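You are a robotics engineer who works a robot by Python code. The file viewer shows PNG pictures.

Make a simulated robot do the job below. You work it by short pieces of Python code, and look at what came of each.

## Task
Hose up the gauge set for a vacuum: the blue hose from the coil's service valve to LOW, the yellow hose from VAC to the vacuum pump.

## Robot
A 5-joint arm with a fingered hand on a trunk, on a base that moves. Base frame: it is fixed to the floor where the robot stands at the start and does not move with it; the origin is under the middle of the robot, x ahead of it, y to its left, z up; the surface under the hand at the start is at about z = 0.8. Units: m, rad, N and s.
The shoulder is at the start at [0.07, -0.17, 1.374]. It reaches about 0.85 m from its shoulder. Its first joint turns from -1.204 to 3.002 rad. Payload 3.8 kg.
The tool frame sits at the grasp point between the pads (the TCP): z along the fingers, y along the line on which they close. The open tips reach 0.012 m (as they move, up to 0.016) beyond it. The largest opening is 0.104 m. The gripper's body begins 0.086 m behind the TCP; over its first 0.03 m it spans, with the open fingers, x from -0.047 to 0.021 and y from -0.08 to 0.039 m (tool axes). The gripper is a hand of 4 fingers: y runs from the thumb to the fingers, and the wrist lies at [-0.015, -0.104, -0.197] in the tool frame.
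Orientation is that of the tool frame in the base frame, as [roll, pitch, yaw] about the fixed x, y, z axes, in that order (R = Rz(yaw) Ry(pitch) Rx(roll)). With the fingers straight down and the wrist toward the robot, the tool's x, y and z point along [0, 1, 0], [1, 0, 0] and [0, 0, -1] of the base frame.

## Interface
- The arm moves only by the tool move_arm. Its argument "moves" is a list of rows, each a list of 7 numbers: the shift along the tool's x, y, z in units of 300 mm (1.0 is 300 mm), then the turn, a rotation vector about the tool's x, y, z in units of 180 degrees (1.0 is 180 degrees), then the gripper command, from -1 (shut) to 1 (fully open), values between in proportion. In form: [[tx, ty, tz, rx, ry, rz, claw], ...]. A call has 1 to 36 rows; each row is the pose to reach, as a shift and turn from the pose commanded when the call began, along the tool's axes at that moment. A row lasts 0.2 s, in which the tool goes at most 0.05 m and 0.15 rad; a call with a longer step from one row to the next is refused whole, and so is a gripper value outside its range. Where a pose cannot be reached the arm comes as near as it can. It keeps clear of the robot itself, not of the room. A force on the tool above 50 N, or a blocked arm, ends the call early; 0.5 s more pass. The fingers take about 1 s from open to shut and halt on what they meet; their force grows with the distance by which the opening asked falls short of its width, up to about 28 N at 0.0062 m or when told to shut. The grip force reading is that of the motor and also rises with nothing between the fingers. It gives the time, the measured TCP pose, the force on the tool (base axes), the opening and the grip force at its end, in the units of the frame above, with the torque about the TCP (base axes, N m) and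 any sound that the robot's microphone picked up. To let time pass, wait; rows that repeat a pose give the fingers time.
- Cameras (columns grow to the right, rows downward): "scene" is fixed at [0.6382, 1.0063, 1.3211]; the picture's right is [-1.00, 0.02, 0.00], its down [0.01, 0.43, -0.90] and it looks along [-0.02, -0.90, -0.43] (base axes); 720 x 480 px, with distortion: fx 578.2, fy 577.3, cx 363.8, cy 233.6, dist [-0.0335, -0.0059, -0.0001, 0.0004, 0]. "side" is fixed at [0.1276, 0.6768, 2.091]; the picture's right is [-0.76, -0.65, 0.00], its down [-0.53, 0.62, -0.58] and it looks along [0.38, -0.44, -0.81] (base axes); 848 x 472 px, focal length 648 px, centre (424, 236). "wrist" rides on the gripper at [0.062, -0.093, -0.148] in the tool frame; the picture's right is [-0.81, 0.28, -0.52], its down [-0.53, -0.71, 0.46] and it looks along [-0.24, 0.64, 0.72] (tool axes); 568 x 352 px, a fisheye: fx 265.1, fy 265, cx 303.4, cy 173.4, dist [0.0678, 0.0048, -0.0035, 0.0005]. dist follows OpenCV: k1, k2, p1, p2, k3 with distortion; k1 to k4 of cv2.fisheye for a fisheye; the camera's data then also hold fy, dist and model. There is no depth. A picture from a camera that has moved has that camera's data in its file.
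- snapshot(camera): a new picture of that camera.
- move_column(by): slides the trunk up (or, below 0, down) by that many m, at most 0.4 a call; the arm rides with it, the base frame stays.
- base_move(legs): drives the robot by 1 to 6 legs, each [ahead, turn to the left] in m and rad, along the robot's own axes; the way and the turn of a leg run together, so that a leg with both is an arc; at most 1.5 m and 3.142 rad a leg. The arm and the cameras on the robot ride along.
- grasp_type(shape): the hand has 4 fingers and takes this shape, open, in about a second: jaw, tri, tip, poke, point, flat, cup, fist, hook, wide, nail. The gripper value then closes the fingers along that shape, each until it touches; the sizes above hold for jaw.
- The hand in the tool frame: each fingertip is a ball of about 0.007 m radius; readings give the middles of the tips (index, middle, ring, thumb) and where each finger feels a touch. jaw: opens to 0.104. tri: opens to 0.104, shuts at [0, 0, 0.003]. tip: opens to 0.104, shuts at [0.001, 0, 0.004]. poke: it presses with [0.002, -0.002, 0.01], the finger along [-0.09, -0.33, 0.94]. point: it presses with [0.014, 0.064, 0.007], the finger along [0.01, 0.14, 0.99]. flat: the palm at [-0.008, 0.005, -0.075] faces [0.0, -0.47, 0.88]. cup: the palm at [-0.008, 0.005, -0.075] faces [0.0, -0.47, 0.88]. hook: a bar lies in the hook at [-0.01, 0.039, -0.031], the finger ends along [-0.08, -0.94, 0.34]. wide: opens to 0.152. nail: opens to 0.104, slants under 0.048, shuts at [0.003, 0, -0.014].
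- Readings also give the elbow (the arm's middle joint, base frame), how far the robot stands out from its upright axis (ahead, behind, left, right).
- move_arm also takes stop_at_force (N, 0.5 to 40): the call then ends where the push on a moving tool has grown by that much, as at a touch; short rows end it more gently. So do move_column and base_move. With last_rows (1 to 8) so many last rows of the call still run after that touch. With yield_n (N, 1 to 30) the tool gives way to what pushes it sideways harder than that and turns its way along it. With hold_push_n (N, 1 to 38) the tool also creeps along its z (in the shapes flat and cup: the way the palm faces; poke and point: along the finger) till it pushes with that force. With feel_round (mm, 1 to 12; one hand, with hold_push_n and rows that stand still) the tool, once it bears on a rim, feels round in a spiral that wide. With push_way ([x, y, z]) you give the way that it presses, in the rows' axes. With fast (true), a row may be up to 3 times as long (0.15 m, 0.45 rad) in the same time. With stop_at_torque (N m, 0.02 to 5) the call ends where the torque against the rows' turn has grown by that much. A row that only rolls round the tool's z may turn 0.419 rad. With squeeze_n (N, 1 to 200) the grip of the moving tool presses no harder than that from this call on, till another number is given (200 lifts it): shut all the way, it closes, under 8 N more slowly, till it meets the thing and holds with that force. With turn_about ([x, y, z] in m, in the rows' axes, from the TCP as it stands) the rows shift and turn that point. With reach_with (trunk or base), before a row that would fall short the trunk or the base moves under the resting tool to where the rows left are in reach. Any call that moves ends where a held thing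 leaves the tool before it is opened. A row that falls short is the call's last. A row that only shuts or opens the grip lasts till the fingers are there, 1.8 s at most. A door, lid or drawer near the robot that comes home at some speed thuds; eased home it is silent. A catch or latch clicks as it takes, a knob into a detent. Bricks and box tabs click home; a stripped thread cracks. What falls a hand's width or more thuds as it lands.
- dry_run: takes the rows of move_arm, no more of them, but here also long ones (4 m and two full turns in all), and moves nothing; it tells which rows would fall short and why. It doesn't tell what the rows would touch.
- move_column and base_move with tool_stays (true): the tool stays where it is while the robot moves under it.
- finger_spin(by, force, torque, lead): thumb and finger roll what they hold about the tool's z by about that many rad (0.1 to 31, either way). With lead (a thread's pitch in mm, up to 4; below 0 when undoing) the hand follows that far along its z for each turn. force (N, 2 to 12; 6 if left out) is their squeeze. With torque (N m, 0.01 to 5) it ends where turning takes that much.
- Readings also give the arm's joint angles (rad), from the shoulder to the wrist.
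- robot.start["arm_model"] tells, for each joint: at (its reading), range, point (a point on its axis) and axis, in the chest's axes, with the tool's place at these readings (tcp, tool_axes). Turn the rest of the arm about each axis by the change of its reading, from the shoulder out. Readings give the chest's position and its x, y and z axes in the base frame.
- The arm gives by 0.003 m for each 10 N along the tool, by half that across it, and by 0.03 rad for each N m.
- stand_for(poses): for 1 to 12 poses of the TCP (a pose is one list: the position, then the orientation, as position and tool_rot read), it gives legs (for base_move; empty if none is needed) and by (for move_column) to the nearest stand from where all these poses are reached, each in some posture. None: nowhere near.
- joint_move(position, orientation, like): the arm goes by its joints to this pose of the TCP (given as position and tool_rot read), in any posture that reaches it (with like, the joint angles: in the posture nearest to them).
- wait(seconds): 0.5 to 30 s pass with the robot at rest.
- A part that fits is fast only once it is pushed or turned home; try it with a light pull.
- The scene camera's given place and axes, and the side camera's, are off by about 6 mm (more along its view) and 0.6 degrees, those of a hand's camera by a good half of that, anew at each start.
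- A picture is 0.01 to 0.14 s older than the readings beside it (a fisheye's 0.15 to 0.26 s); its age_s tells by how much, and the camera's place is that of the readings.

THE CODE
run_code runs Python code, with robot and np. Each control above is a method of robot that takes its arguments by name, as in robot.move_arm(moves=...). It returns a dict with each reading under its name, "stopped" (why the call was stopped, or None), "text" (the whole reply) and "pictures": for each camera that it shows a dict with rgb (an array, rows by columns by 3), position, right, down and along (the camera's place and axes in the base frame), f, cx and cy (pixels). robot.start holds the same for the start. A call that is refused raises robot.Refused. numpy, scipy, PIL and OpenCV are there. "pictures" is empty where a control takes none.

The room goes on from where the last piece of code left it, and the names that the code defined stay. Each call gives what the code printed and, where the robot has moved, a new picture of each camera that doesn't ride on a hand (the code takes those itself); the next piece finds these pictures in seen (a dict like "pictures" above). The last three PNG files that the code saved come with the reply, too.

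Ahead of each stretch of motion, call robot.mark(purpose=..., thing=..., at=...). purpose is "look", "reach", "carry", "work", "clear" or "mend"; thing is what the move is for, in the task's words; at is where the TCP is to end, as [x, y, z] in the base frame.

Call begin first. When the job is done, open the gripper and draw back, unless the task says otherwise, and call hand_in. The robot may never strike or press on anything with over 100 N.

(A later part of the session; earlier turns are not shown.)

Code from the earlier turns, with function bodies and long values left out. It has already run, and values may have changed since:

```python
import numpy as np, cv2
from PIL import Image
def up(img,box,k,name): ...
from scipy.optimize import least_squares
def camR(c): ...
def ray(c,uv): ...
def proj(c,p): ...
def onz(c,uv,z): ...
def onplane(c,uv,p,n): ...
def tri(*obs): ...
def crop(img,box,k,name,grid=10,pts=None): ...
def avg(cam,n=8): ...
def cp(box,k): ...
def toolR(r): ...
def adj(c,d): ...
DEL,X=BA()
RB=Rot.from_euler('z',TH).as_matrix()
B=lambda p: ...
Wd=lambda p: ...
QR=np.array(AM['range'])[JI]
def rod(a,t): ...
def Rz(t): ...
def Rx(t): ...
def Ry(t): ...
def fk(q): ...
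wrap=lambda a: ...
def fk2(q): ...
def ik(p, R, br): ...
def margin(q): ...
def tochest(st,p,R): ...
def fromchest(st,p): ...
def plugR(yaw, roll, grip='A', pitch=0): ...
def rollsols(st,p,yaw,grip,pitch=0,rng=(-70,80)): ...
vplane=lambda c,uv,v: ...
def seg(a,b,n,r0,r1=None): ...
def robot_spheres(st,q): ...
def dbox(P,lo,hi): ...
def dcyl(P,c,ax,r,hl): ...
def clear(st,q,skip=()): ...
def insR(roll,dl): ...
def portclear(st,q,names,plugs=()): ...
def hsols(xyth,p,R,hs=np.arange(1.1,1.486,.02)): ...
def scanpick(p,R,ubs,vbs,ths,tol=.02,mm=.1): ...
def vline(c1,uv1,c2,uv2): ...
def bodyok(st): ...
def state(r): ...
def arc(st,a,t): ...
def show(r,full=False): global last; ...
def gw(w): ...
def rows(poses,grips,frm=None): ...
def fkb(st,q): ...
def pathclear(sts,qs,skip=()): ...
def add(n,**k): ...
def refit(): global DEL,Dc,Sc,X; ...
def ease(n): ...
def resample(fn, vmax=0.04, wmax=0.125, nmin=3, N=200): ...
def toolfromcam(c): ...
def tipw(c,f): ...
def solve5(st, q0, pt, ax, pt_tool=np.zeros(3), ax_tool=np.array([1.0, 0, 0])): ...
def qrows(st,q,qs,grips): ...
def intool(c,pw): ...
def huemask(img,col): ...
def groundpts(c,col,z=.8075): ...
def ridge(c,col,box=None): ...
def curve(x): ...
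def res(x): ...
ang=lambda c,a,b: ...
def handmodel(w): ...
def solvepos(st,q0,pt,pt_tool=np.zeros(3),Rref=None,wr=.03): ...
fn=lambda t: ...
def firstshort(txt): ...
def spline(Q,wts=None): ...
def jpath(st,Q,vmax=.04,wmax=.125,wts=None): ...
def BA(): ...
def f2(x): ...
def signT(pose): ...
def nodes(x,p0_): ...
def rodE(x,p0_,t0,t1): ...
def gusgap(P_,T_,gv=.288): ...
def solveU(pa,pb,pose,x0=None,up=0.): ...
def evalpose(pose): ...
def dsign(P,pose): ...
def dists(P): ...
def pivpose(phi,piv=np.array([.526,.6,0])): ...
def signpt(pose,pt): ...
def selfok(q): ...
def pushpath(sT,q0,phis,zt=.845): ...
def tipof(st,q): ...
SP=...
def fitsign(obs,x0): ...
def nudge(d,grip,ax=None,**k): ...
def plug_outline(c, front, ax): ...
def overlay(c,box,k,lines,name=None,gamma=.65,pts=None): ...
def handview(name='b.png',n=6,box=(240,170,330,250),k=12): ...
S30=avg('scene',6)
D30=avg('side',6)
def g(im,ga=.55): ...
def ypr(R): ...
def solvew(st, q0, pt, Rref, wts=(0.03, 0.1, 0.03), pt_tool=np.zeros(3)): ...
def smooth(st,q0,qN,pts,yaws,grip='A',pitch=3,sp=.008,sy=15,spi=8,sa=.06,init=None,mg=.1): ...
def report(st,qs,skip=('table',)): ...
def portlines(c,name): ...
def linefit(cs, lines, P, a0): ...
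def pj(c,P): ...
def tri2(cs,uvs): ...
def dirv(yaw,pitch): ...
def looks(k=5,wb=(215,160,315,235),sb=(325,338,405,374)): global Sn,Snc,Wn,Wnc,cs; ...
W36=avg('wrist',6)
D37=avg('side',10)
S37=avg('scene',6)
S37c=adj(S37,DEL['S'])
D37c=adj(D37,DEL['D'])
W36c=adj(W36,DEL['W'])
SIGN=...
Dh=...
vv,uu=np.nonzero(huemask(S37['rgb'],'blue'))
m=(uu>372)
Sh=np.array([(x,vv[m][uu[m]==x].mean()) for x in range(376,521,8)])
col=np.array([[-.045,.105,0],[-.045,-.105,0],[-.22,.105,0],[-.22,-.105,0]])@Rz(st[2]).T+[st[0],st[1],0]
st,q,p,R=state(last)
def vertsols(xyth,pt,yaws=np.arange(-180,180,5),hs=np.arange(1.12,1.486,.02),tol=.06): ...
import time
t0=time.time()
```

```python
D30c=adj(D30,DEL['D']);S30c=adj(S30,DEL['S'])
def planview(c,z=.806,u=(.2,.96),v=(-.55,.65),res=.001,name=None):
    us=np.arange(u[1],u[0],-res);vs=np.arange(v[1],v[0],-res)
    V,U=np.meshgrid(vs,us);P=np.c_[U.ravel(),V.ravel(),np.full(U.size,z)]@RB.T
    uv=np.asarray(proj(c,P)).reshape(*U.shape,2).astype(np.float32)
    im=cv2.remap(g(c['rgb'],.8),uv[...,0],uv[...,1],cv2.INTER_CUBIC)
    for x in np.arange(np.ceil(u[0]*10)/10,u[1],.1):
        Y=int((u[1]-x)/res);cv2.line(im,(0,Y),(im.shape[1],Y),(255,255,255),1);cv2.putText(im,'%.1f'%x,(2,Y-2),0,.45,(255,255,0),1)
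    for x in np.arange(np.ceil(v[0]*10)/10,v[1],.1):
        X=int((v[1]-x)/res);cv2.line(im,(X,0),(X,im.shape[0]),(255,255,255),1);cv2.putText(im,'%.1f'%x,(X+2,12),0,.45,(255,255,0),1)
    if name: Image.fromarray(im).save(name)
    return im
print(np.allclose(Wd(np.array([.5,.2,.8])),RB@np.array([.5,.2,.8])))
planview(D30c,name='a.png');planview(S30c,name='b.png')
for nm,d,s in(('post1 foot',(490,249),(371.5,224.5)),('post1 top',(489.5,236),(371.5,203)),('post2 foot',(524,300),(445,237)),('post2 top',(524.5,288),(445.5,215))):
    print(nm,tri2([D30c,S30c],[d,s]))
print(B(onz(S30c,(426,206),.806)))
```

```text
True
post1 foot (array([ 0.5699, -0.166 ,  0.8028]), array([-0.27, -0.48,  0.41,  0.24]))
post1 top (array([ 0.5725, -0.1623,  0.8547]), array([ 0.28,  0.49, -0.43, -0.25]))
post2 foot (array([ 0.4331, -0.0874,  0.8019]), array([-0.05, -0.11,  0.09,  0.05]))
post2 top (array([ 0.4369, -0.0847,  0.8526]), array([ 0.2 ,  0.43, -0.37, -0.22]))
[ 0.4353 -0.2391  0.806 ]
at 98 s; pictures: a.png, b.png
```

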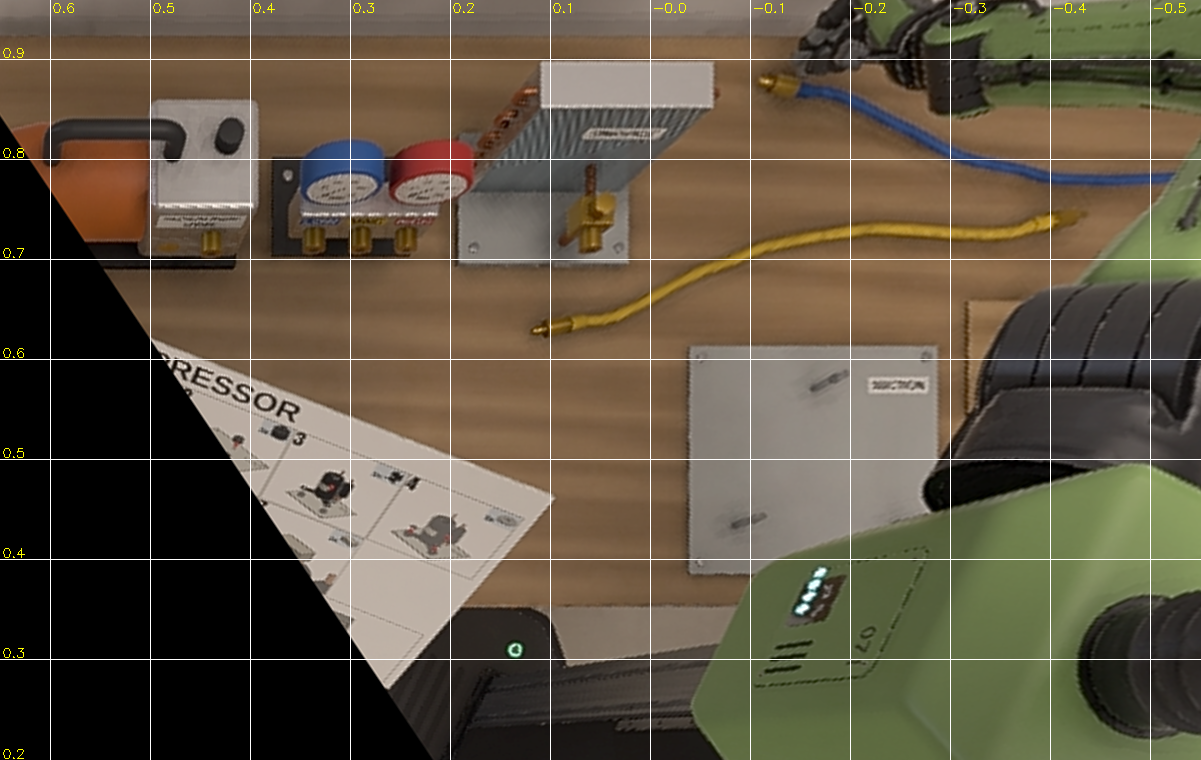

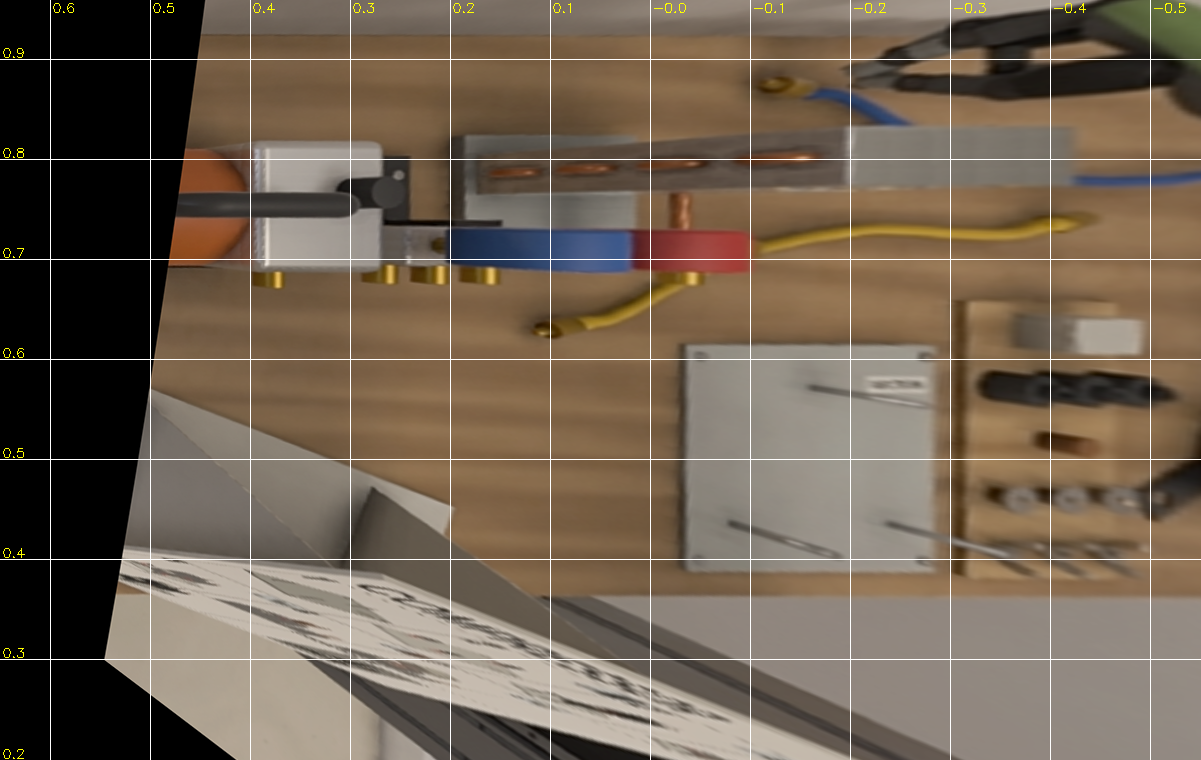

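```python
st,q,p,R=state(last)
print('pinch')
for pt,yaw in(((.545,.284,.823),208),((.53,.276,.825),209),((.515,.267,.826),211)):
    for h in(1.34,1.40,1.463):
        s=(st[0],st[1],st[2],h)
        for br,r0,qq in rollsols(s,np.array(pt),np.radians(yaw),'A'):
            print(pt,h,br,'roll %.0f'%np.degrees(r0),qq.round(2),'self %.2f'%selfok(qq),pathclear([s],[qq]))
print('set down')
for pt,yaw in(((.652,-.2,.818),104),((.645,-.17,.818),104),((.63,-.1,.95),104),((.6,-.03,1.05),115)):
    for h in(1.28,1.34,1.40,1.463):
        s=(st[0],st[1],st[2],h)
        for br,r0,qq in rollsols(s,np.array(pt),np.radians(yaw),'A'):
            print(pt,h,br,'roll %.0f'%np.degrees(r0),qq.round(2),'self %.2f'%selfok(qq),pathclear([s],[qq]))
```

```text
pinch
(0.545, 0.284, 0.823) 1.34 0 roll 38 [-0.01  0.01  1.83 -1.83 -0.94] self 0.15 {'sign': 0.035, 'gus0': 0.05, 'table': -0.002}
(0.545, 0.284, 0.823) 1.4 0 roll 38 [-0.02  0.01  1.63 -1.62 -0.94] self 0.15 {'sign': 0.027, 'gus0': 0.051, 'table': -0.002}
(0.545, 0.284, 0.823) 1.463 0 roll 38 [ 0.01  0.01  1.37 -1.39 -0.94] self 0.15 {'sign': 0.022, 'gus0': 0.051, 'table': -0.002}
(0.53, 0.276, 0.825) 1.34 0 roll 37 [-0.06 -0.01  1.9  -1.83 -0.96] self 0.13 {'sign': 0.027, 'gus0': 0.043, 'table': 0.0}
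(0.53, 0.276, 0.825) 1.4 0 roll 37 [-0.07 -0.01  1.7  -1.62 -0.96] self 0.13 {'sign': 0.02, 'gus0': 0.044, 'table': 0.0}
(0.53, 0.276, 0.825) 1.463 0 roll 37 [-0.04 -0.01  1.44 -1.4  -0.96] self 0.13 {'sign': 0.016, 'gus0': 0.044, 'table': 0.0}
(0.515, 0.267, 0.826) 1.34 0 roll 35 [-0.11 -0.03  1.96 -1.82 -0.99] self 0.11 {'sign': 0.02, 'gus0': 0.026, 'table': 0.002}
(0.515, 0.267, 0.826) 1.4 0 roll 35 [-0.12 -0.03  1.75 -1.62 -0.99] self 0.11 {'sign': 0.013, 'gus0': 0.026, 'table': 0.002}
(0.515, 0.267, 0.826) 1.463 0 roll 35 [-0.09 -0.02  1.5  -1.39 -0.99] self 0.12 {'sign': 0.009, 'gus0': 0.026, 'table': 0.002}
set down
(0.652, -0.2, 0.818) 1.463 0 roll 17 [-1.02  0.72  1.2  -0.04  1.52] self 0.67 {'parts': 0.041, 'table': -0.0}
(0.645, -0.17, 0.818) 1.463 0 roll 17 [-1.02  0.72  1.3  -0.15  1.52] self 0.67 {'parts': 0.034, 'table': -0.0}
at 98 s; pictures: none, as the robot has not moved
```

```python
def coldist(st,P):
    d=Rz(st[2]).T@(np.array([P[0]-st[0],P[1]-st[1],0]))
    return float(np.hypot(max(d[0]+.045,-.22-d[0],0),max(abs(d[1])-.105,0)))
def minroll(xyth,pt,yaw,hs=(1.25,1.3,1.35,1.4,1.44,1.48),rng=(-10,25),grip='A'):
    best=None
    for h in hs:
        for br,r0,qq in rollsols((*xyth,h),np.array(pt),np.radians(yaw),grip,rng=rng):
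            if br==0 and selfok(qq)>.04 and margin(qq)>.04 and(best is None or abs(r0)<abs(best[0])): best=(r0,h,qq)
    return best
t0=time.time();res=[]
for hd in range(20,125,10):
    for u in np.arange(-.15,.26,.05):
        for v in np.arange(-.3,.31,.05):
            s=(u,v,np.radians(hd))
            if bodyok(s)<.02 or coldist(s,(.29,.07))<.05 or coldist(s,(.265,.269))<.05: continue
            a=minroll(s,(.50,.255,.82),213)
            if a is None: continue
            b=minroll(s,(.645,-.17,.815),104)
            res.append((hd,u,v,a,b))
print(time.time()-t0,len(res))
for hd,u,v,a,b in res:
    if b is not None: print(hd,round(u,2),round(v,2),'pinch roll %.0f h %.2f'%(np.degrees(a[0]),a[1]),a[2].round(2),'| down roll %.0f h %.2f'%(np.degrees(b[0]),b[1]),b[2].round(2),pathclear([(u,v,np.radians(hd),a[1])],[a[2]],skip=('table',)))
```

```text
35.81979250907898 60
80 0.15 -0.0 pinch roll -10 h 1.25 [-0.96  1.49  2.05  0.04  0.91] | down roll 16 h 1.48 [-0.94  0.65  1.01 -0.01  1.69] {'gus0': 0.013}
90 0.15 -0.0 pinch roll 2 h 1.30 [-1.09  1.46  2.01 -0.12  0.96] | down roll 19 h 1.48 [-0.97  0.56  0.82  0.15  1.8 ] {'gus0': 0.012}
100 0.1 -0.05 pinch roll -10 h 1.35 [-0.95  1.11  1.51  0.38  0.8 ] | down roll 17 h 1.48 [-0.86  0.53  0.51  0.3   1.9 ] {'gus0': 0.013}
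100 0.15 -0.1 pinch roll 4 h 1.30 [-1.05  1.52  1.86 -0.07  1.17] | down roll 19 h 1.48 [-1.02  0.56  1.   -0.03  1.97] {'gus0': 0.012}
100 0.15 -0.0 pinch roll 3 h 1.35 [-1.11  1.18  1.84 -0.03  0.83] | down roll 21 h 1.48 [-0.92  0.45  0.52  0.36  1.86] {'gus0': 0.012}
110 0.05 -0.2 pinch roll -2 h 1.30 [-0.93  1.37  1.25  0.47  1.19] | down roll 11 h 1.48 [-0.81  0.59  0.55  0.11  2.08] {'gus0': 0.012}
110 0.1 -0.15 pinch roll -9 h 1.35 [-0.87  1.12  1.34  0.41  0.95] | down roll 17 h 1.48 [-0.94  0.53  0.72  0.11  2.09] {'gus0': 0.013}
110 0.1 -0.05 pinch roll -8 h 1.40 [-0.93  0.91  1.28  0.49  0.74] | down roll 21 h 1.44 [-1.01  0.47  0.5   0.42  2.07] {'gus0': 0.012}
110 0.1 -0.0 pinch roll 4 h 1.40 [-1.09  0.98  1.47  0.25  0.78] | down roll 23 h 1.40 [-1.09  0.45  0.44  0.58  2.07] {'gus0': 0.012}
110 0.15 -0.2 pinch roll 2 h 1.30 [-1.    1.5   1.63  0.07  1.31] | down roll 18 h 1.48 [-1.03  0.56  1.09 -0.18  2.15] {'gus0': 0.013}
110 0.15 -0.15 pinch roll -8 h 1.35 [-0.88  1.1   1.52  0.23  0.93] | down roll 20 h 1.48 [-1.04  0.51  0.97 -0.02  2.11] {'gus0': 0.013}
110 0.15 -0.1 pinch roll 5 h 1.35 [-1.07  1.26  1.71 -0.01  1.06] | down roll 22 h 1.48 [-1.02  0.46  0.79  0.15  2.06] {'gus0': 0.012}
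110 0.15 -0.05 pinch roll -7 h 1.40 [-0.95  0.89  1.48  0.3   0.71] | down roll 22 h 1.48 [-0.93  0.39  0.5   0.37  1.99] {'gus0': 0.012}
120 0.05 -0.25 pinch roll 6 h 1.30 [-1.03  1.39  1.08  0.52  1.35] | down roll 10 h 1.48 [-0.74  0.53  0.31  0.22  2.17] {'gus0': 0.012}
120 0.05 -0.2 pinch roll -6 h 1.35 [-0.84  1.09  0.94  0.67  1.05] | down roll 15 h 1.44 [-0.99  0.55  0.56  0.24  2.28] {'gus0': 0.012}
120 0.1 -0.2 pinch roll 3 h 1.35 [-1.    1.23  1.28  0.33  1.19] | down roll 17 h 1.48 [-0.93  0.48  0.61  0.16  2.22] {'gus0': 0.012}
120 0.1 -0.15 pinch roll -6 h 1.40 [-0.84  0.94  1.09  0.53  0.9 ] | down roll 21 h 1.44 [-1.1   0.48  0.71  0.26  2.26] {'gus0': 0.012}
at 98 s; pictures: none, as the robot has not moved
```

```python
st,q,p,R=state(last)
PIN=np.array([.513,.265,.8265])
for back,turn in((.15,36),(.15,42),(.12,42),(.18,42),(.15,48)):
    s=arc(arc(st,-back,0),0,np.radians(turn));print(back,turn,np.round(s[:2],3),'bodyok %.3f'%bodyok(s))
    for h in(1.3,1.32,1.34,1.36,1.38,1.40):
        for br,r0,qq in rollsols((*s[:3],h),PIN,np.radians(212),'A',rng=(-20,25)):
            if br==0: print('   h',h,'roll %.0f'%np.degrees(r0),qq.round(2),pathclear([(*s[:3],h)],[qq],skip=('table',)))
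    for h in(1.44,1.48):
        for br,r0,qq in rollsols((*s[:3],h),np.array([.648,-.175,.822]),np.radians(104),'A',rng=(-20,35)):
            if br==0: print('   down h',h,'roll %.0f'%np.degrees(r0),qq.round(2),pathclear([(*s[:3],h)],[qq],skip=('table',)))
```

```text
0.15 36 [ 0.154 -0.075] bodyok 0.054
   h 1.32 roll 2 [-1.04  1.42  1.82 -0.04  1.09] {'gus0': 0.026}
   h 1.34 roll -11 [-0.91  1.12  1.65  0.23  0.84] {'gus0': 0.027}
   down h 1.48 roll 21 [-1.05  0.54  0.94  0.06  1.97] {'parts': 0.037}
0.15 42 [ 0.154 -0.075] bodyok 0.034
   h 1.34 roll 10 [-1.13  1.43  1.79 -0.1   1.18] {'gus0': 0.026}
   h 1.36 roll -1 [-1.    1.16  1.66  0.1   0.93] {'gus0': 0.026}
   h 1.38 roll -12 [-0.88  0.96  1.48  0.35  0.76] {'gus0': 0.027}
   down h 1.48 roll 22 [-1.04  0.47  0.81  0.17  2.01] {'parts': 0.038}
0.12 42 [ 0.167 -0.048] bodyok 0.021
   h 1.36 roll 4 [-1.07  1.19  1.77 -0.04  0.95] {'gus0': 0.026}
   h 1.38 roll -5 [-0.97  1.    1.63  0.16  0.78] {'gus0': 0.026}
   h 1.4 roll -18 [-0.84  0.81  1.37  0.51  0.63] {'gus0': 0.028}
   down h 1.48 roll 23 [-1.03  0.43  0.74  0.24  1.98] {'parts': 0.038}
0.18 42 [ 0.141 -0.102] bodyok 0.047
   h 1.34 roll 3 [-1.04  1.34  1.67  0.06  1.1 ] {'gus0': 0.026}
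   h 1.36 roll -9 [-0.9   1.09  1.51  0.28  0.88] {'gus0': 0.027}
   down h 1.48 roll 21 [-1.04  0.51  0.86  0.1   2.04] {'parts': 0.037}
0.15 48 [ 0.154 -0.075] bodyok 0.016
   h 1.38 roll 4 [-1.05  1.12  1.61  0.06  0.98] {'gus0': 0.026}
   h 1.4 roll -4 [-0.94  0.96  1.47  0.24  0.83] {'gus0': 0.026}
   down h 1.48 roll 23 [-1.    0.4   0.63  0.3   2.05] {'parts': 0.038}
at 98 s; pictures: none, as the robot has not moved
```

```python
st,q,p,R=state(last)
s1=arc(st,-.15,0);s2=arc(s1,0,np.radians(42))
qP=solvew((*s2[:3],1.36),np.array([-1,1.16,1.66,.1,.93]),PIN,plugR(np.radians(212),0,'A',0));print(qP,ypr(fkb((*s2[:3],1.36),qP)[1]))
print('back',pathclear([arc(st,-a,0) for a in np.linspace(0,.15,8)],[q]*8))
qs=jpath(s1,[q,qP],vmax=.045,wmax=.14);print(len(qs));report(s1,qs,skip=())
print('turn',pathclear([arc(s1,0,np.radians(a)) for a in np.linspace(0,42,12)],[qP]*12))
print('down',pathclear([(*s2[:3],h) for h in np.linspace(1.463,1.36,8)],[qP]*8))
```

```text
[-0.9985  1.1622  1.6706  0.0766  0.9434] [-148.5138   -0.0643    0.829 ]
back {'gauge': 0.027, 'pump': 0.042, 'table': 0.059}
26
[ 0.5   0.14  0.78 -1.78  2.74] [0.589 0.211 0.865] [-10.  -4.  -8.] self 0.28 {'gauge': 0.031, 'table': 0.05}
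[ 0.43  0.18  0.82 -1.7   2.66] [0.612 0.187 0.847] [ -6.  -3. -10.] self 0.32 {'gauge': 0.015, 'coil': 0.073, 'table': 0.031}
[ 0.35  0.24  0.87 -1.6   2.57] [0.639 0.156 0.83 ] [ -0.  -0. -12.] self 0.38 {'gauge': 0.016, 'coil': 0.042, 'table': 0.013}
[ 0.27  0.3   0.92 -1.5   2.47] [0.666 0.124 0.818] [  6.   2. -14.] self 0.44 {'gauge': 0.036, 'coil': 0.013, 'table': 0.0}
[ 0.19  0.35  0.97 -1.4   2.37] [0.691 0.093 0.811] [ 13.   5. -14.] self 0.49 {'gauge': 0.06, 'coil': -0.006, 'table': -0.007}
[ 0.11  0.4   1.01 -1.3   2.27] [0.713 0.065 0.809] [ 21.   8. -13.] self 0.54 {'coil': -0.014, 'table': -0.009}
[ 0.04  0.45  1.06 -1.21  2.19] [0.732 0.041 0.811] [ 29.  10. -12.] self 0.59 {'coil': 0.005, 'table': -0.007}
[-0.03  0.5   1.1  -1.12  2.11] [0.747 0.02  0.815] [ 36.  11. -10.] self 0.64 {'coil': 0.008, 'table': -0.002}
[-0.1   0.55  1.14 -1.04  2.03] [0.76  0.002 0.822] [44. 12. -8.] self 0.69 {'coil': 0.013, 'table': 0.005}
[-0.16  0.59  1.17 -0.97  1.95] [ 0.77  -0.013  0.829] [52. 13. -6.] self 0.73 {'coil': 0.019, 'table': 0.013}
[-0.22  0.63  1.21 -0.89  1.88] [ 0.778 -0.025  0.837] [60. 12. -4.] self 0.77 {'coil': 0.03, 'table': 0.022}
[-0.28  0.67  1.24 -0.82  1.81] [ 0.783 -0.035  0.845] [68. 12. -2.] self 0.79 {'coil': 0.041, 'table': 0.031}
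[-0.34  0.71  1.28 -0.74  1.74] [ 0.786 -0.043  0.854] [76. 10.  0.] self 0.78 {'coil': 0.052, 'table': 0.04}
[-0.39  0.75  1.31 -0.67  1.67] [ 0.786 -0.048  0.862] [84.  9.  2.] self 0.77 {'coil': 0.059, 'table': 0.049}
[-0.45  0.79  1.35 -0.61  1.6 ] [ 0.784 -0.053  0.87 ] [91.  7.  3.] self 0.76 {'coil': 0.06, 'table': 0.057}
[-0.5   0.82  1.38 -0.54  1.54] [ 0.781 -0.056  0.878] [99.  6.  4.] self 0.79 {'coil': 0.06, 'table': 0.065}
[-0.56  0.86  1.41 -0.47  1.47] [ 0.775 -0.058  0.885] [107.   4.   4.] self 0.83 {'coil': 0.058, 'table': 0.072}
[-0.61  0.9   1.44 -0.4   1.41] [ 0.766 -0.059  0.892] [114.   2.   4.] self 0.86 {'coil': 0.055, 'table': 0.078}
[-0.67  0.94  1.47 -0.33  1.34] [ 0.756 -0.059  0.898] [122.   1.   4.] self 0.90 {'coil': 0.053}
[-0.72  0.97  1.51 -0.27  1.28] [ 0.744 -0.06   0.904] [130.  -0.   3.] self 0.93 {'coil': 0.05}
[-0.77  1.01  1.54 -0.2   1.21] [ 0.729 -0.06   0.909] [138.  -1.   3.] self 0.97 {'coil': 0.052}
[-0.83  1.05  1.57 -0.13  1.15] [ 0.713 -0.06   0.914] [145.  -1.   2.] self 1.00 {'coil': 0.051}
[-0.88  1.08  1.6  -0.07  1.08] [ 0.694 -0.06   0.919] [153.  -1.   1.] self 1.04 {'coil': 0.059}
[-0.94  1.12  1.63  0.    1.02] [ 0.673 -0.061  0.924] [161.  -1.   1.] self 1.07 {'coil': 0.075}
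[-0.98  1.15  1.66  0.06  0.96] [ 0.655 -0.062  0.928] [167.  -0.   1.] self 1.10 {}
[-1.    1.16  1.67  0.08  0.94] [ 0.648 -0.063  0.93 ] [169.  -0.   1.] self 1.11 {}
turn {'sign': 0.062, 'gus0': 0.053, 'coil': 0.059}
down {'sign': 0.062, 'gus0': 0.026, 'table': 0.014}
at 98 s; pictures: none, as the robot has not moved
```

```python
def freepath(st,q0,qN,pts,sp=.01,sa=.08,mg=.06,init=None):
    n=len(pts)
    def res(x):
        Q=np.vstack([q0,x.reshape(n,5),qN])
        return np.r_[np.concatenate([(fkb(st,Q[i+1])[0]-pts[i])/sp for i in range(n)]),(np.diff(Q,2,axis=0)/sa).ravel(),(np.diff(Q,axis=0)/(sa*6)).ravel(),[min(0,selfok(a)-.06)/.01 for a in Q[1:-1]]]
    x0=np.linspace(q0,qN,n+2)[1:-1] if init is None else np.array(init)
    lo=np.tile(QR[:,0]+mg,n);hi=np.tile(QR[:,1]-mg,n)
    o=least_squares(res,np.clip(x0.ravel(),lo+1e-3,hi-1e-3),bounds=(lo,hi))
    return [q0]+list(o.x.reshape(n,5))+[qN]
p0=fkb(s1,q)[0];p1=fkb(s1,qP)[0]
pts=np.linspace(p0,p1,8)[1:-1]+np.outer(np.sin(np.linspace(0,np.pi,8)[1:-1]),[.01,0,.015])
Q=freepath(s1,q,qP,pts)
qs=jpath(s1,Q,vmax=.045,wmax=.14);print(len(qs));report(s1,qs,skip=())
print(robot.dry_run(moves=qrows(s1,q,qs,gw(.03)))['text'])
```

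```text
26
[ 0.49  0.13  0.84 -1.82  2.73] [0.583 0.216 0.873] [-9. -5. -8.] self 0.27 {'gauge': 0.04, 'table': 0.057}
[ 0.39  0.16  1.01 -1.83  2.63] [0.59  0.204 0.874] [ -3.  -4. -12.] self 0.30 {'gauge': 0.045, 'table': 0.057}
[ 0.29  0.18  1.18 -1.83  2.52] [0.597 0.189 0.878] [  5.  -3. -15.] self 0.32 {'gauge': 0.056, 'table': 0.06}
[ 0.2   0.21  1.32 -1.81  2.41] [0.601 0.174 0.884] [ 12.  -1. -17.] self 0.35 {'gauge': 0.071, 'table': 0.065}
[ 0.11  0.25  1.45 -1.77  2.32] [0.605 0.159 0.89 ] [ 19.   1. -19.] self 0.39 {'coil': 0.07, 'table': 0.07}
[ 0.03  0.28  1.56 -1.73  2.23] [0.609 0.145 0.895] [ 26.   4. -20.] self 0.42 {'coil': 0.062, 'table': 0.076}
[-0.05  0.31  1.65 -1.67  2.14] [0.612 0.131 0.901] [ 33.   6. -20.] self 0.45 {'coil': 0.057}
[-0.12  0.35  1.72 -1.61  2.06] [0.615 0.118 0.905] [ 40.   9. -19.] self 0.49 {'coil': 0.054}
[-0.19  0.39  1.78 -1.53  1.98] [0.618 0.106 0.91 ] [ 47.  11. -17.] self 0.53 {'coil': 0.052}
[-0.26  0.43  1.83 -1.46  1.91] [0.621 0.094 0.913] [ 55.  12. -16.] self 0.56 {'coil': 0.05}
[-0.32  0.47  1.86 -1.37  1.84] [0.623 0.082 0.916] [ 63.  13. -14.] self 0.55 {'coil': 0.048}
[-0.38  0.51  1.89 -1.29  1.77] [0.626 0.071 0.919] [ 70.  14. -11.] self 0.54 {'coil': 0.047}
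[-0.44  0.56  1.91 -1.2   1.7 ] [0.628 0.061 0.921] [78. 14. -9.] self 0.54 {'coil': 0.047}
[-0.5   0.61  1.92 -1.11  1.64] [0.631 0.051 0.922] [86. 13. -7.] self 0.57 {'coil': 0.048}
[-0.55  0.65  1.92 -1.01  1.57] [0.633 0.041 0.923] [94. 12. -5.] self 0.62 {'coil': 0.051}
[-0.6   0.7   1.92 -0.92  1.51] [0.635 0.031 0.924] [101.  11.  -3.] self 0.67 {'coil': 0.054}
[-0.65  0.75  1.91 -0.82  1.45] [0.637 0.022 0.924] [109.  10.  -2.] self 0.72 {'coil': 0.058}
[-0.7   0.8   1.9  -0.72  1.39] [0.638 0.012 0.924] [116.   8.  -1.] self 0.76 {'coil': 0.064}
[-0.74  0.85  1.88 -0.61  1.33] [0.64  0.003 0.924] [124.   6.   0.] self 0.81 {'coil': 0.069}
[-0.79  0.9   1.85 -0.51  1.26] [ 0.641 -0.007  0.924] [131.   5.   1.] self 0.86 {'coil': 0.074, 'parts': 0.079}
[-0.83  0.96  1.82 -0.4   1.2 ] [ 0.643 -0.017  0.923] [139.   4.   1.] self 0.91 {'coil': 0.077, 'parts': 0.075}
[-0.87  1.01  1.79 -0.29  1.14] [ 0.644 -0.028  0.924] [146.   2.   1.] self 0.96 {'parts': 0.074}
[-0.91  1.06  1.75 -0.17  1.08] [ 0.646 -0.039  0.925] [154.   1.   1.] self 1.01 {'parts': 0.075}
[-0.95  1.11  1.72 -0.05  1.01] [ 0.647 -0.05   0.926] [161.   0.   1.] self 1.06 {'parts': 0.078}
[-0.99  1.15  1.68  0.04  0.96] [ 0.648 -0.059  0.929] [167.   0.   1.] self 1.10 {}
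[-1.    1.16  1.67  0.08  0.94] [ 0.648 -0.063  0.93 ] [169.  -0.   1.] self 1.11 {}
would fall short: row 26 (row 26: the arm can't take that pose from this posture; short by 0.004 m and 6.231 rad; another posture of the arm reaches the last pose; with reach_with the robot looks for a place from which the rows are in reach)
fingertips at the last pose, as now bent (base frame): [[0.695, 0.157, 0.927], [0.713, 0.147, 0.931], [0.728, 0.147, 0.993], [0.704, 0.163, 0.932]]
at 98 s; pictures: scene, side
```

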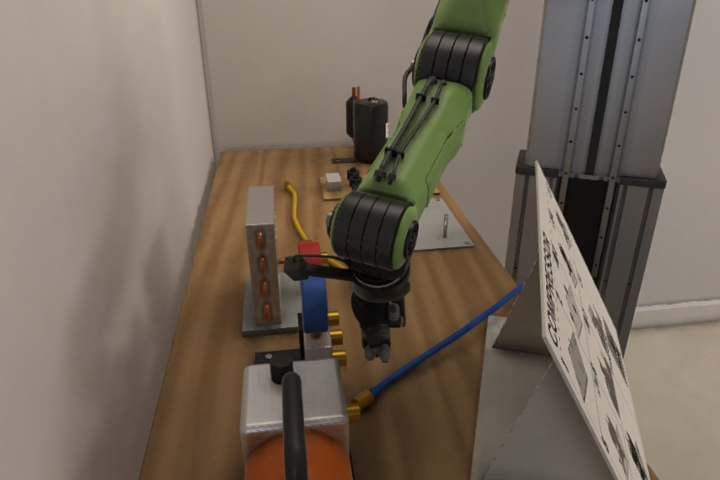

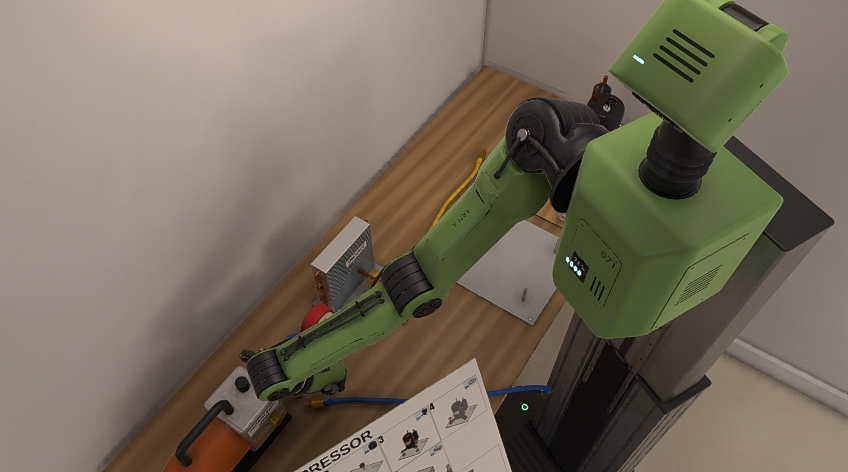

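```python
robot.mark(purpose='mend',thing='blue hose, its middle',at=[float(x) for x in Wd(PIN)])
r=robot.base_move(legs=[[-.15,0]]);st,q,p,R=show(r)
mv=qrows(st,q,qs[:25],gw(.028))
r=robot.move_arm(moves=mv);st,q,p,R=show(r)
assert r['stopped'] is None and abs(q-qP).max()<.12
print(pathclear([arc(st,0,np.radians(a)) for a in np.linspace(0,42,12)],[q]*12))
r=robot.base_move(legs=[[0,float(np.radians(106.2)-st[2])]]);st,q,p,R=show(r)
_=avg('wrist',2);W40=avg('wrist',6);W40c=adj(W40,DEL['W']);S40=avg('scene',5);D40=avg('side',5);S40c=adj(S40,DEL['S']);D40c=adj(D40,DEL['D'])
Image.fromarray(cv2.resize(g(W40['rgb'],.8),None,fx=3,fy=3,interpolation=cv2.INTER_CUBIC)).save('c.png')
```

```text
t 99.3 stopped stopped in leg 1: the held thing left the tool; the commanded pose is now the measured one | base [0.219  0.0604] hd 64.2 h 1.4631 q [ 0.532  0.117  0.761 -1.815  2.78 ]
  tcp [0.6463 0.3576 0.8734] x [ 0.9775 -0.1945 -0.0819] y [-0.2036 -0.9713 -0.1229] F [ 0.5509 -0.4654  0.3   ] M [-0.021  -0.0077  0.02  ] w 0.0 gf 20.2
   fingertips: [[0.009, 0.0012, 0.0021], [-0.0102, -0.006, -0.0024], [-0.0249, -0.0036, -0.0664], [0.0008, 0.0102, -0.0016]]
   stopped in leg 1: the held thing left the tool; the commanded pose is now the measured one
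t 105.0 stopped None | base [0.2215 0.061 ] hd 64.2 h 1.4634 q [-0.988  1.15   1.681  0.047  0.963]
  tcp [0.7161 0.0761 0.9289] x [-0.9765  0.2153  0.004 ] y [0.2154 0.9764 0.0136] F [-0.1534  0.4201 -0.7   ] M [-0.0011 -0.0099  0.    ] w 0.0271 gf 0.1
   fingertips: [[0.0093, 0.0219, 0.0039], [-0.008, 0.0208, 0.0044], [-0.0249, -0.0068, -0.0567], [0.0006, -0.0216, 0.0023]]
   joints allow a turn about the tool's z of: [0.0, 0.0]
{'sign': 0.07, 'gauge': -0.016, 'pump': 0.067, 'coil': -0.0}
t 110.1 stopped stopped in leg 1: the robot was blocked (the scanner: something stands in an arm's way); the commanded pose is now the measured one | base [0.2211 0.0598] hd 76.8 h 1.4629 q [-0.984  1.138  1.672  0.054  0.953]
  tcp [0.7013 0.182  0.9273] x [-1.      0.0029  0.002 ] y [0.0029 0.9998 0.0216] F [-0.4138 -1.8651  0.9   ] M [0.0917 0.0097 0.    ] w 0.0273 gf 0.0
   fingertips: [[0.0093, 0.0219, 0.0039], [-0.0089, 0.023, 0.004], [-0.0249, -0.0068, -0.0567], [0.0006, -0.0216, 0.0023]]
   touch: [-, [-0.0092, 0.056, -0.0308], -, -]
   stops so far: 1
   stopped in leg 1: the robot was blocked (the scanner: something stands in an arm's way); the commanded pose is now the measured one
at 110 s; pictures: scene, side, c.png
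```

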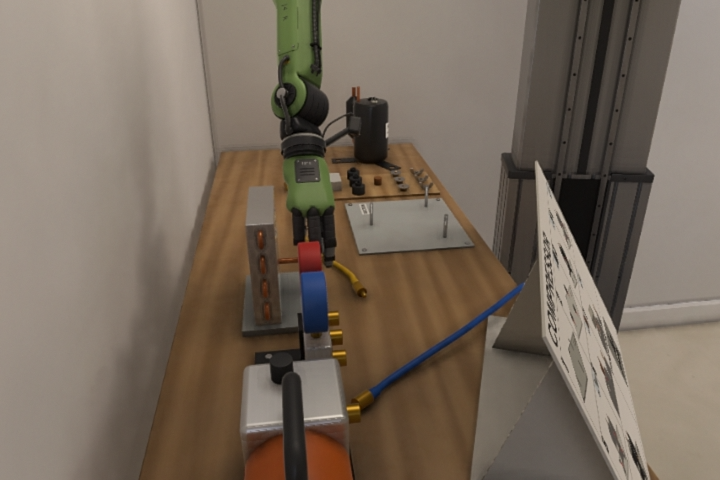

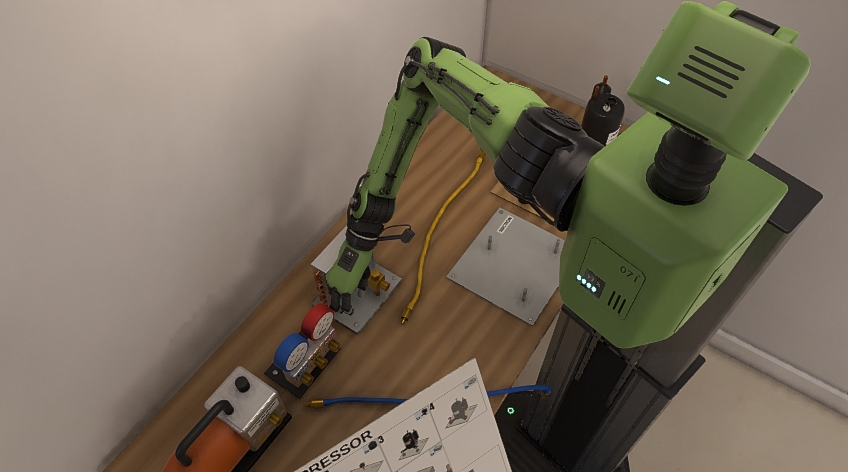

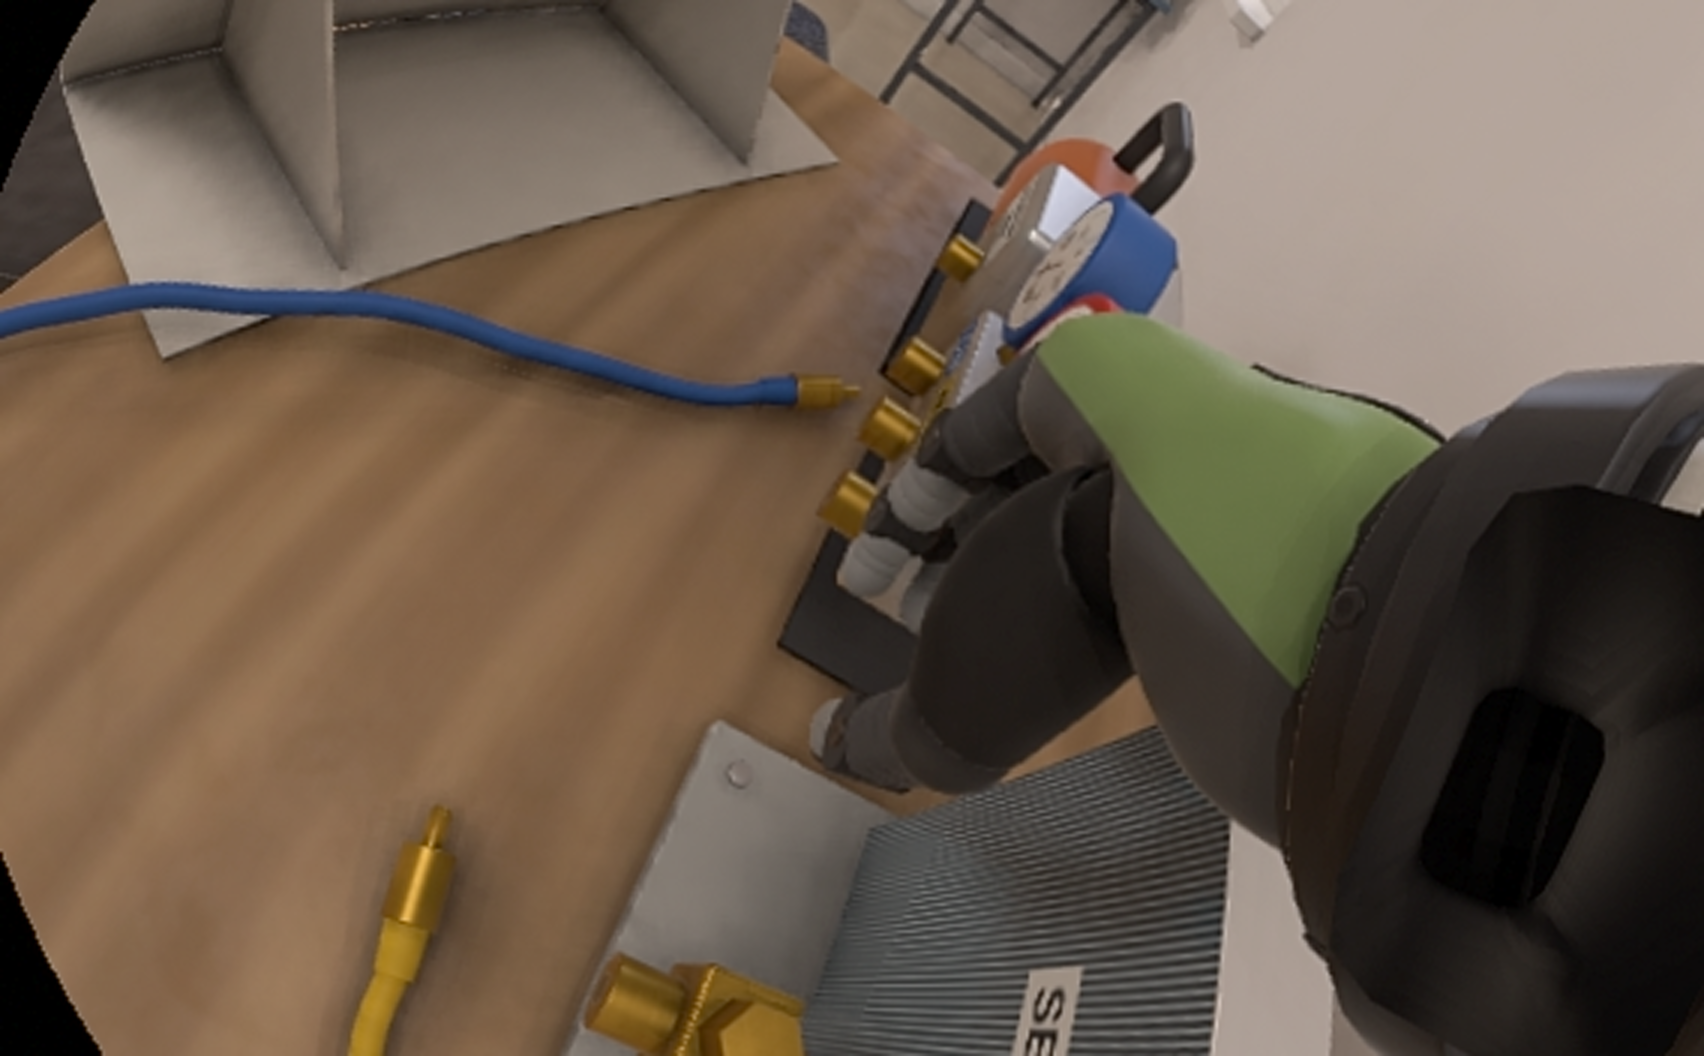

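```python
a=crop(g(S30['rgb'],.7),(230,180,380,440),4,None,20);b=crop(g(S40['rgb'],.7),(230,180,380,440),4,None,20)
Image.fromarray(np.hstack([a,b])).save('a.png')
a=crop(g(D30['rgb'],.7),(200,260,400,440),4,None,20);b=crop(g(D40['rgb'],.7),(200,260,400,440),4,None,20)
Image.fromarray(np.hstack([a,b])).save('b.png')
st,q,p,R=state(last)
print('swing as it went',pathclear([(.2215,.061,np.radians(64.2),1.463)]*25,qs[:25]))
L1=(-.152,np.radians(-26.4));s1=arc(st,*L1);print(s1)
for a in np.linspace(0,1,9):
    s=arc(st,L1[0]*a,L1[1]*a);print(np.round(s[:2],3),fkb(s,q)[0].round(3),pathclear([s],[q]),'body %.3f F %.3f'%(bodyok(s),coldist(s,(.29,.07))))
T2=np.radians(106.2)-s1[2]
print(pathclear([arc(s1,0,T2*a) for a in np.linspace(0,1,14)],[q]*14),fkb(arc(s1,0,T2),q)[0])
```

```text
swing as it went {'gauge': -0.008, 'pump': 0.041, 'coil': -0.002, 'table': 0.057}
(np.float64(0.1541476820698283), np.float64(-0.07521538607509329), np.float64(0.8800175777753589), np.float64(1.4628999999999999))
[0.221 0.06 ] [0.701 0.181 0.927] {'gauge': 0.006, 'coil': 0.019} body 0.036 F 0.071
[0.216 0.041] [0.702 0.135 0.927] {'gauge': 0.052, 'coil': 0.014} body 0.045 F 0.093
[0.21  0.023] [0.701 0.089 0.927] {'coil': 0.013} body 0.055 F 0.116
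[0.203 0.006] [0.697 0.043 0.927] {'coil': 0.018} body 0.066 F 0.138
[ 0.195 -0.012] [ 0.69  -0.003  0.927] {'coil': 0.027} body 0.079 F 0.160
[ 0.186 -0.028] [ 0.681 -0.048  0.927] {'coil': 0.062} body 0.093 F 0.182
[ 0.177 -0.045] [ 0.669 -0.093  0.927] {} body 0.108 F 0.203
[ 0.166 -0.06 ] [ 0.654 -0.137  0.927] {} body 0.124 F 0.223
[ 0.154 -0.075] [ 0.638 -0.18   0.927] {'parts': 0.071} body 0.142 F 0.243
{'sign': 0.063, 'gus0': 0.052, 'coil': 0.056, 'parts': 0.071} [0.5126 0.2657 0.9267]
at 110 s; pictures: a.png, b.png
```

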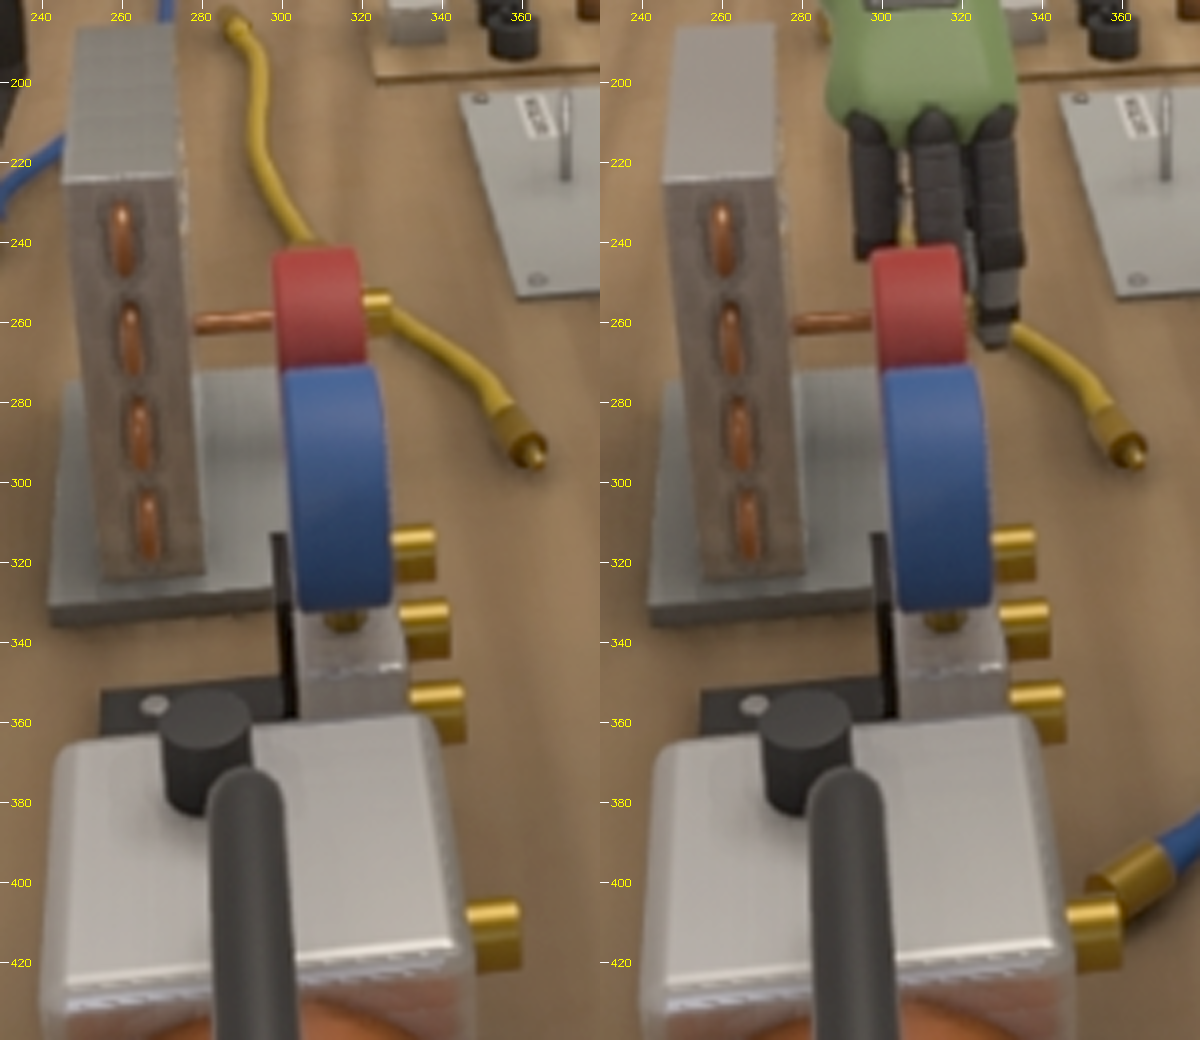

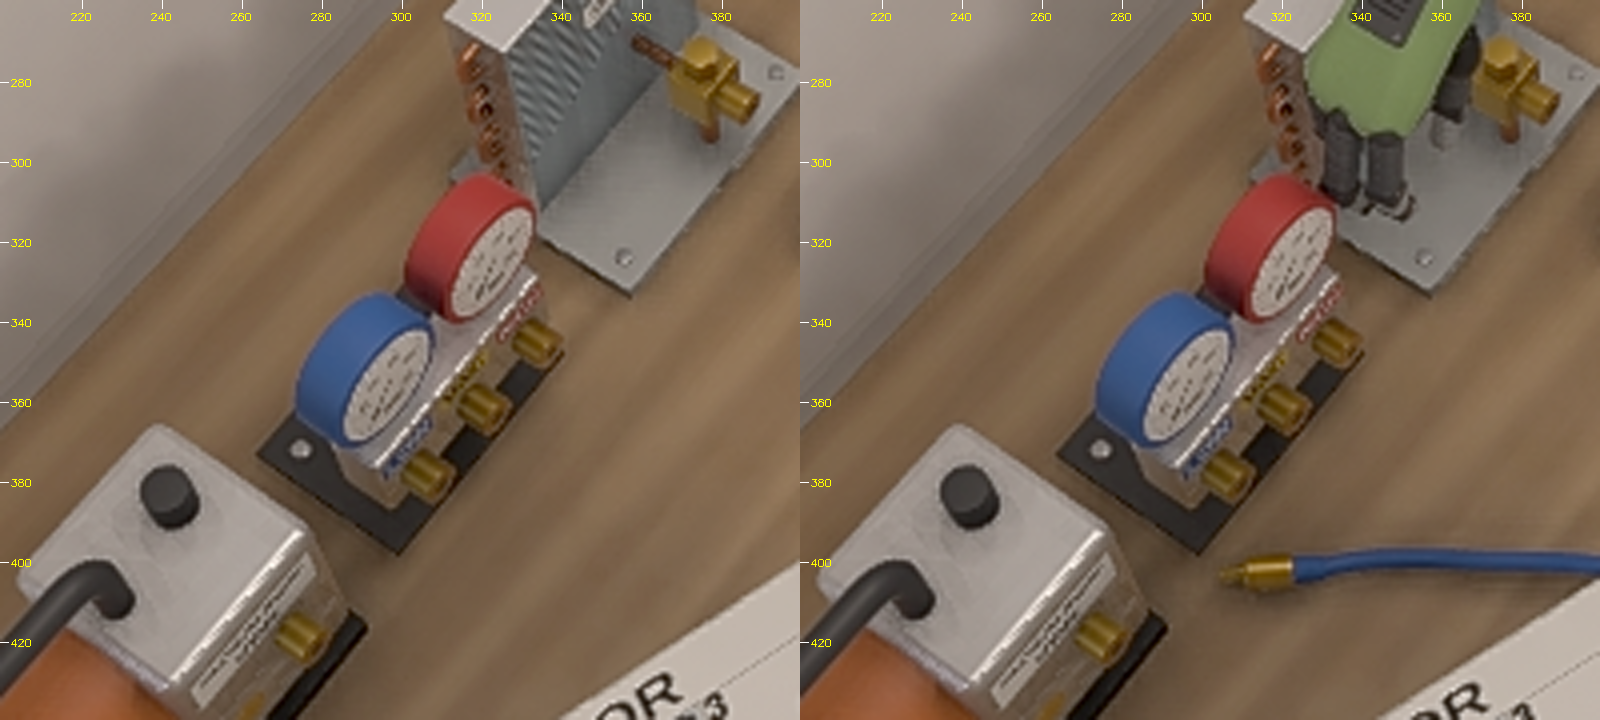

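```python
def go(r):
    out=show(r);assert r['stopped'] is None,r['stopped'];return out
st,q,p,R=go(robot.base_move(legs=[[float(L1[0]),float(L1[1])],[0,float(T2)]]))
_=avg('wrist',2);W41=avg('wrist',6);W41c=adj(W41,DEL['W']);S41=avg('scene',5);D41=avg('side',5);S41c=adj(S41,DEL['S']);D41c=adj(D41,DEL['D'])
Image.fromarray(cv2.resize(g(W41['rgb'],.8),None,fx=3,fy=3,interpolation=cv2.INTER_CUBIC)).save('c.png')
```

```text
t 114.6 stopped None | base [ 0.1561 -0.0716] hd 105.8 h 1.4625 q [-0.984  1.143  1.676  0.051  0.958]
  tcp [0.5171 0.2657 0.9292] x [-0.8746 -0.4848  0.004 ] y [-0.4847  0.8745  0.0176] F [-0.332  -0.2641  0.4   ] M [0.021  0.0077 0.01  ] w 0.0272 gf 0.1
   fingertips: [[0.0093, 0.0219, 0.0039], [-0.0085, 0.0217, 0.0046], [-0.0249, -0.0068, -0.0567], [0.0006, -0.0216, 0.0023]]
   stops so far: 1
at 115 s; pictures: scene, side, c.png
```

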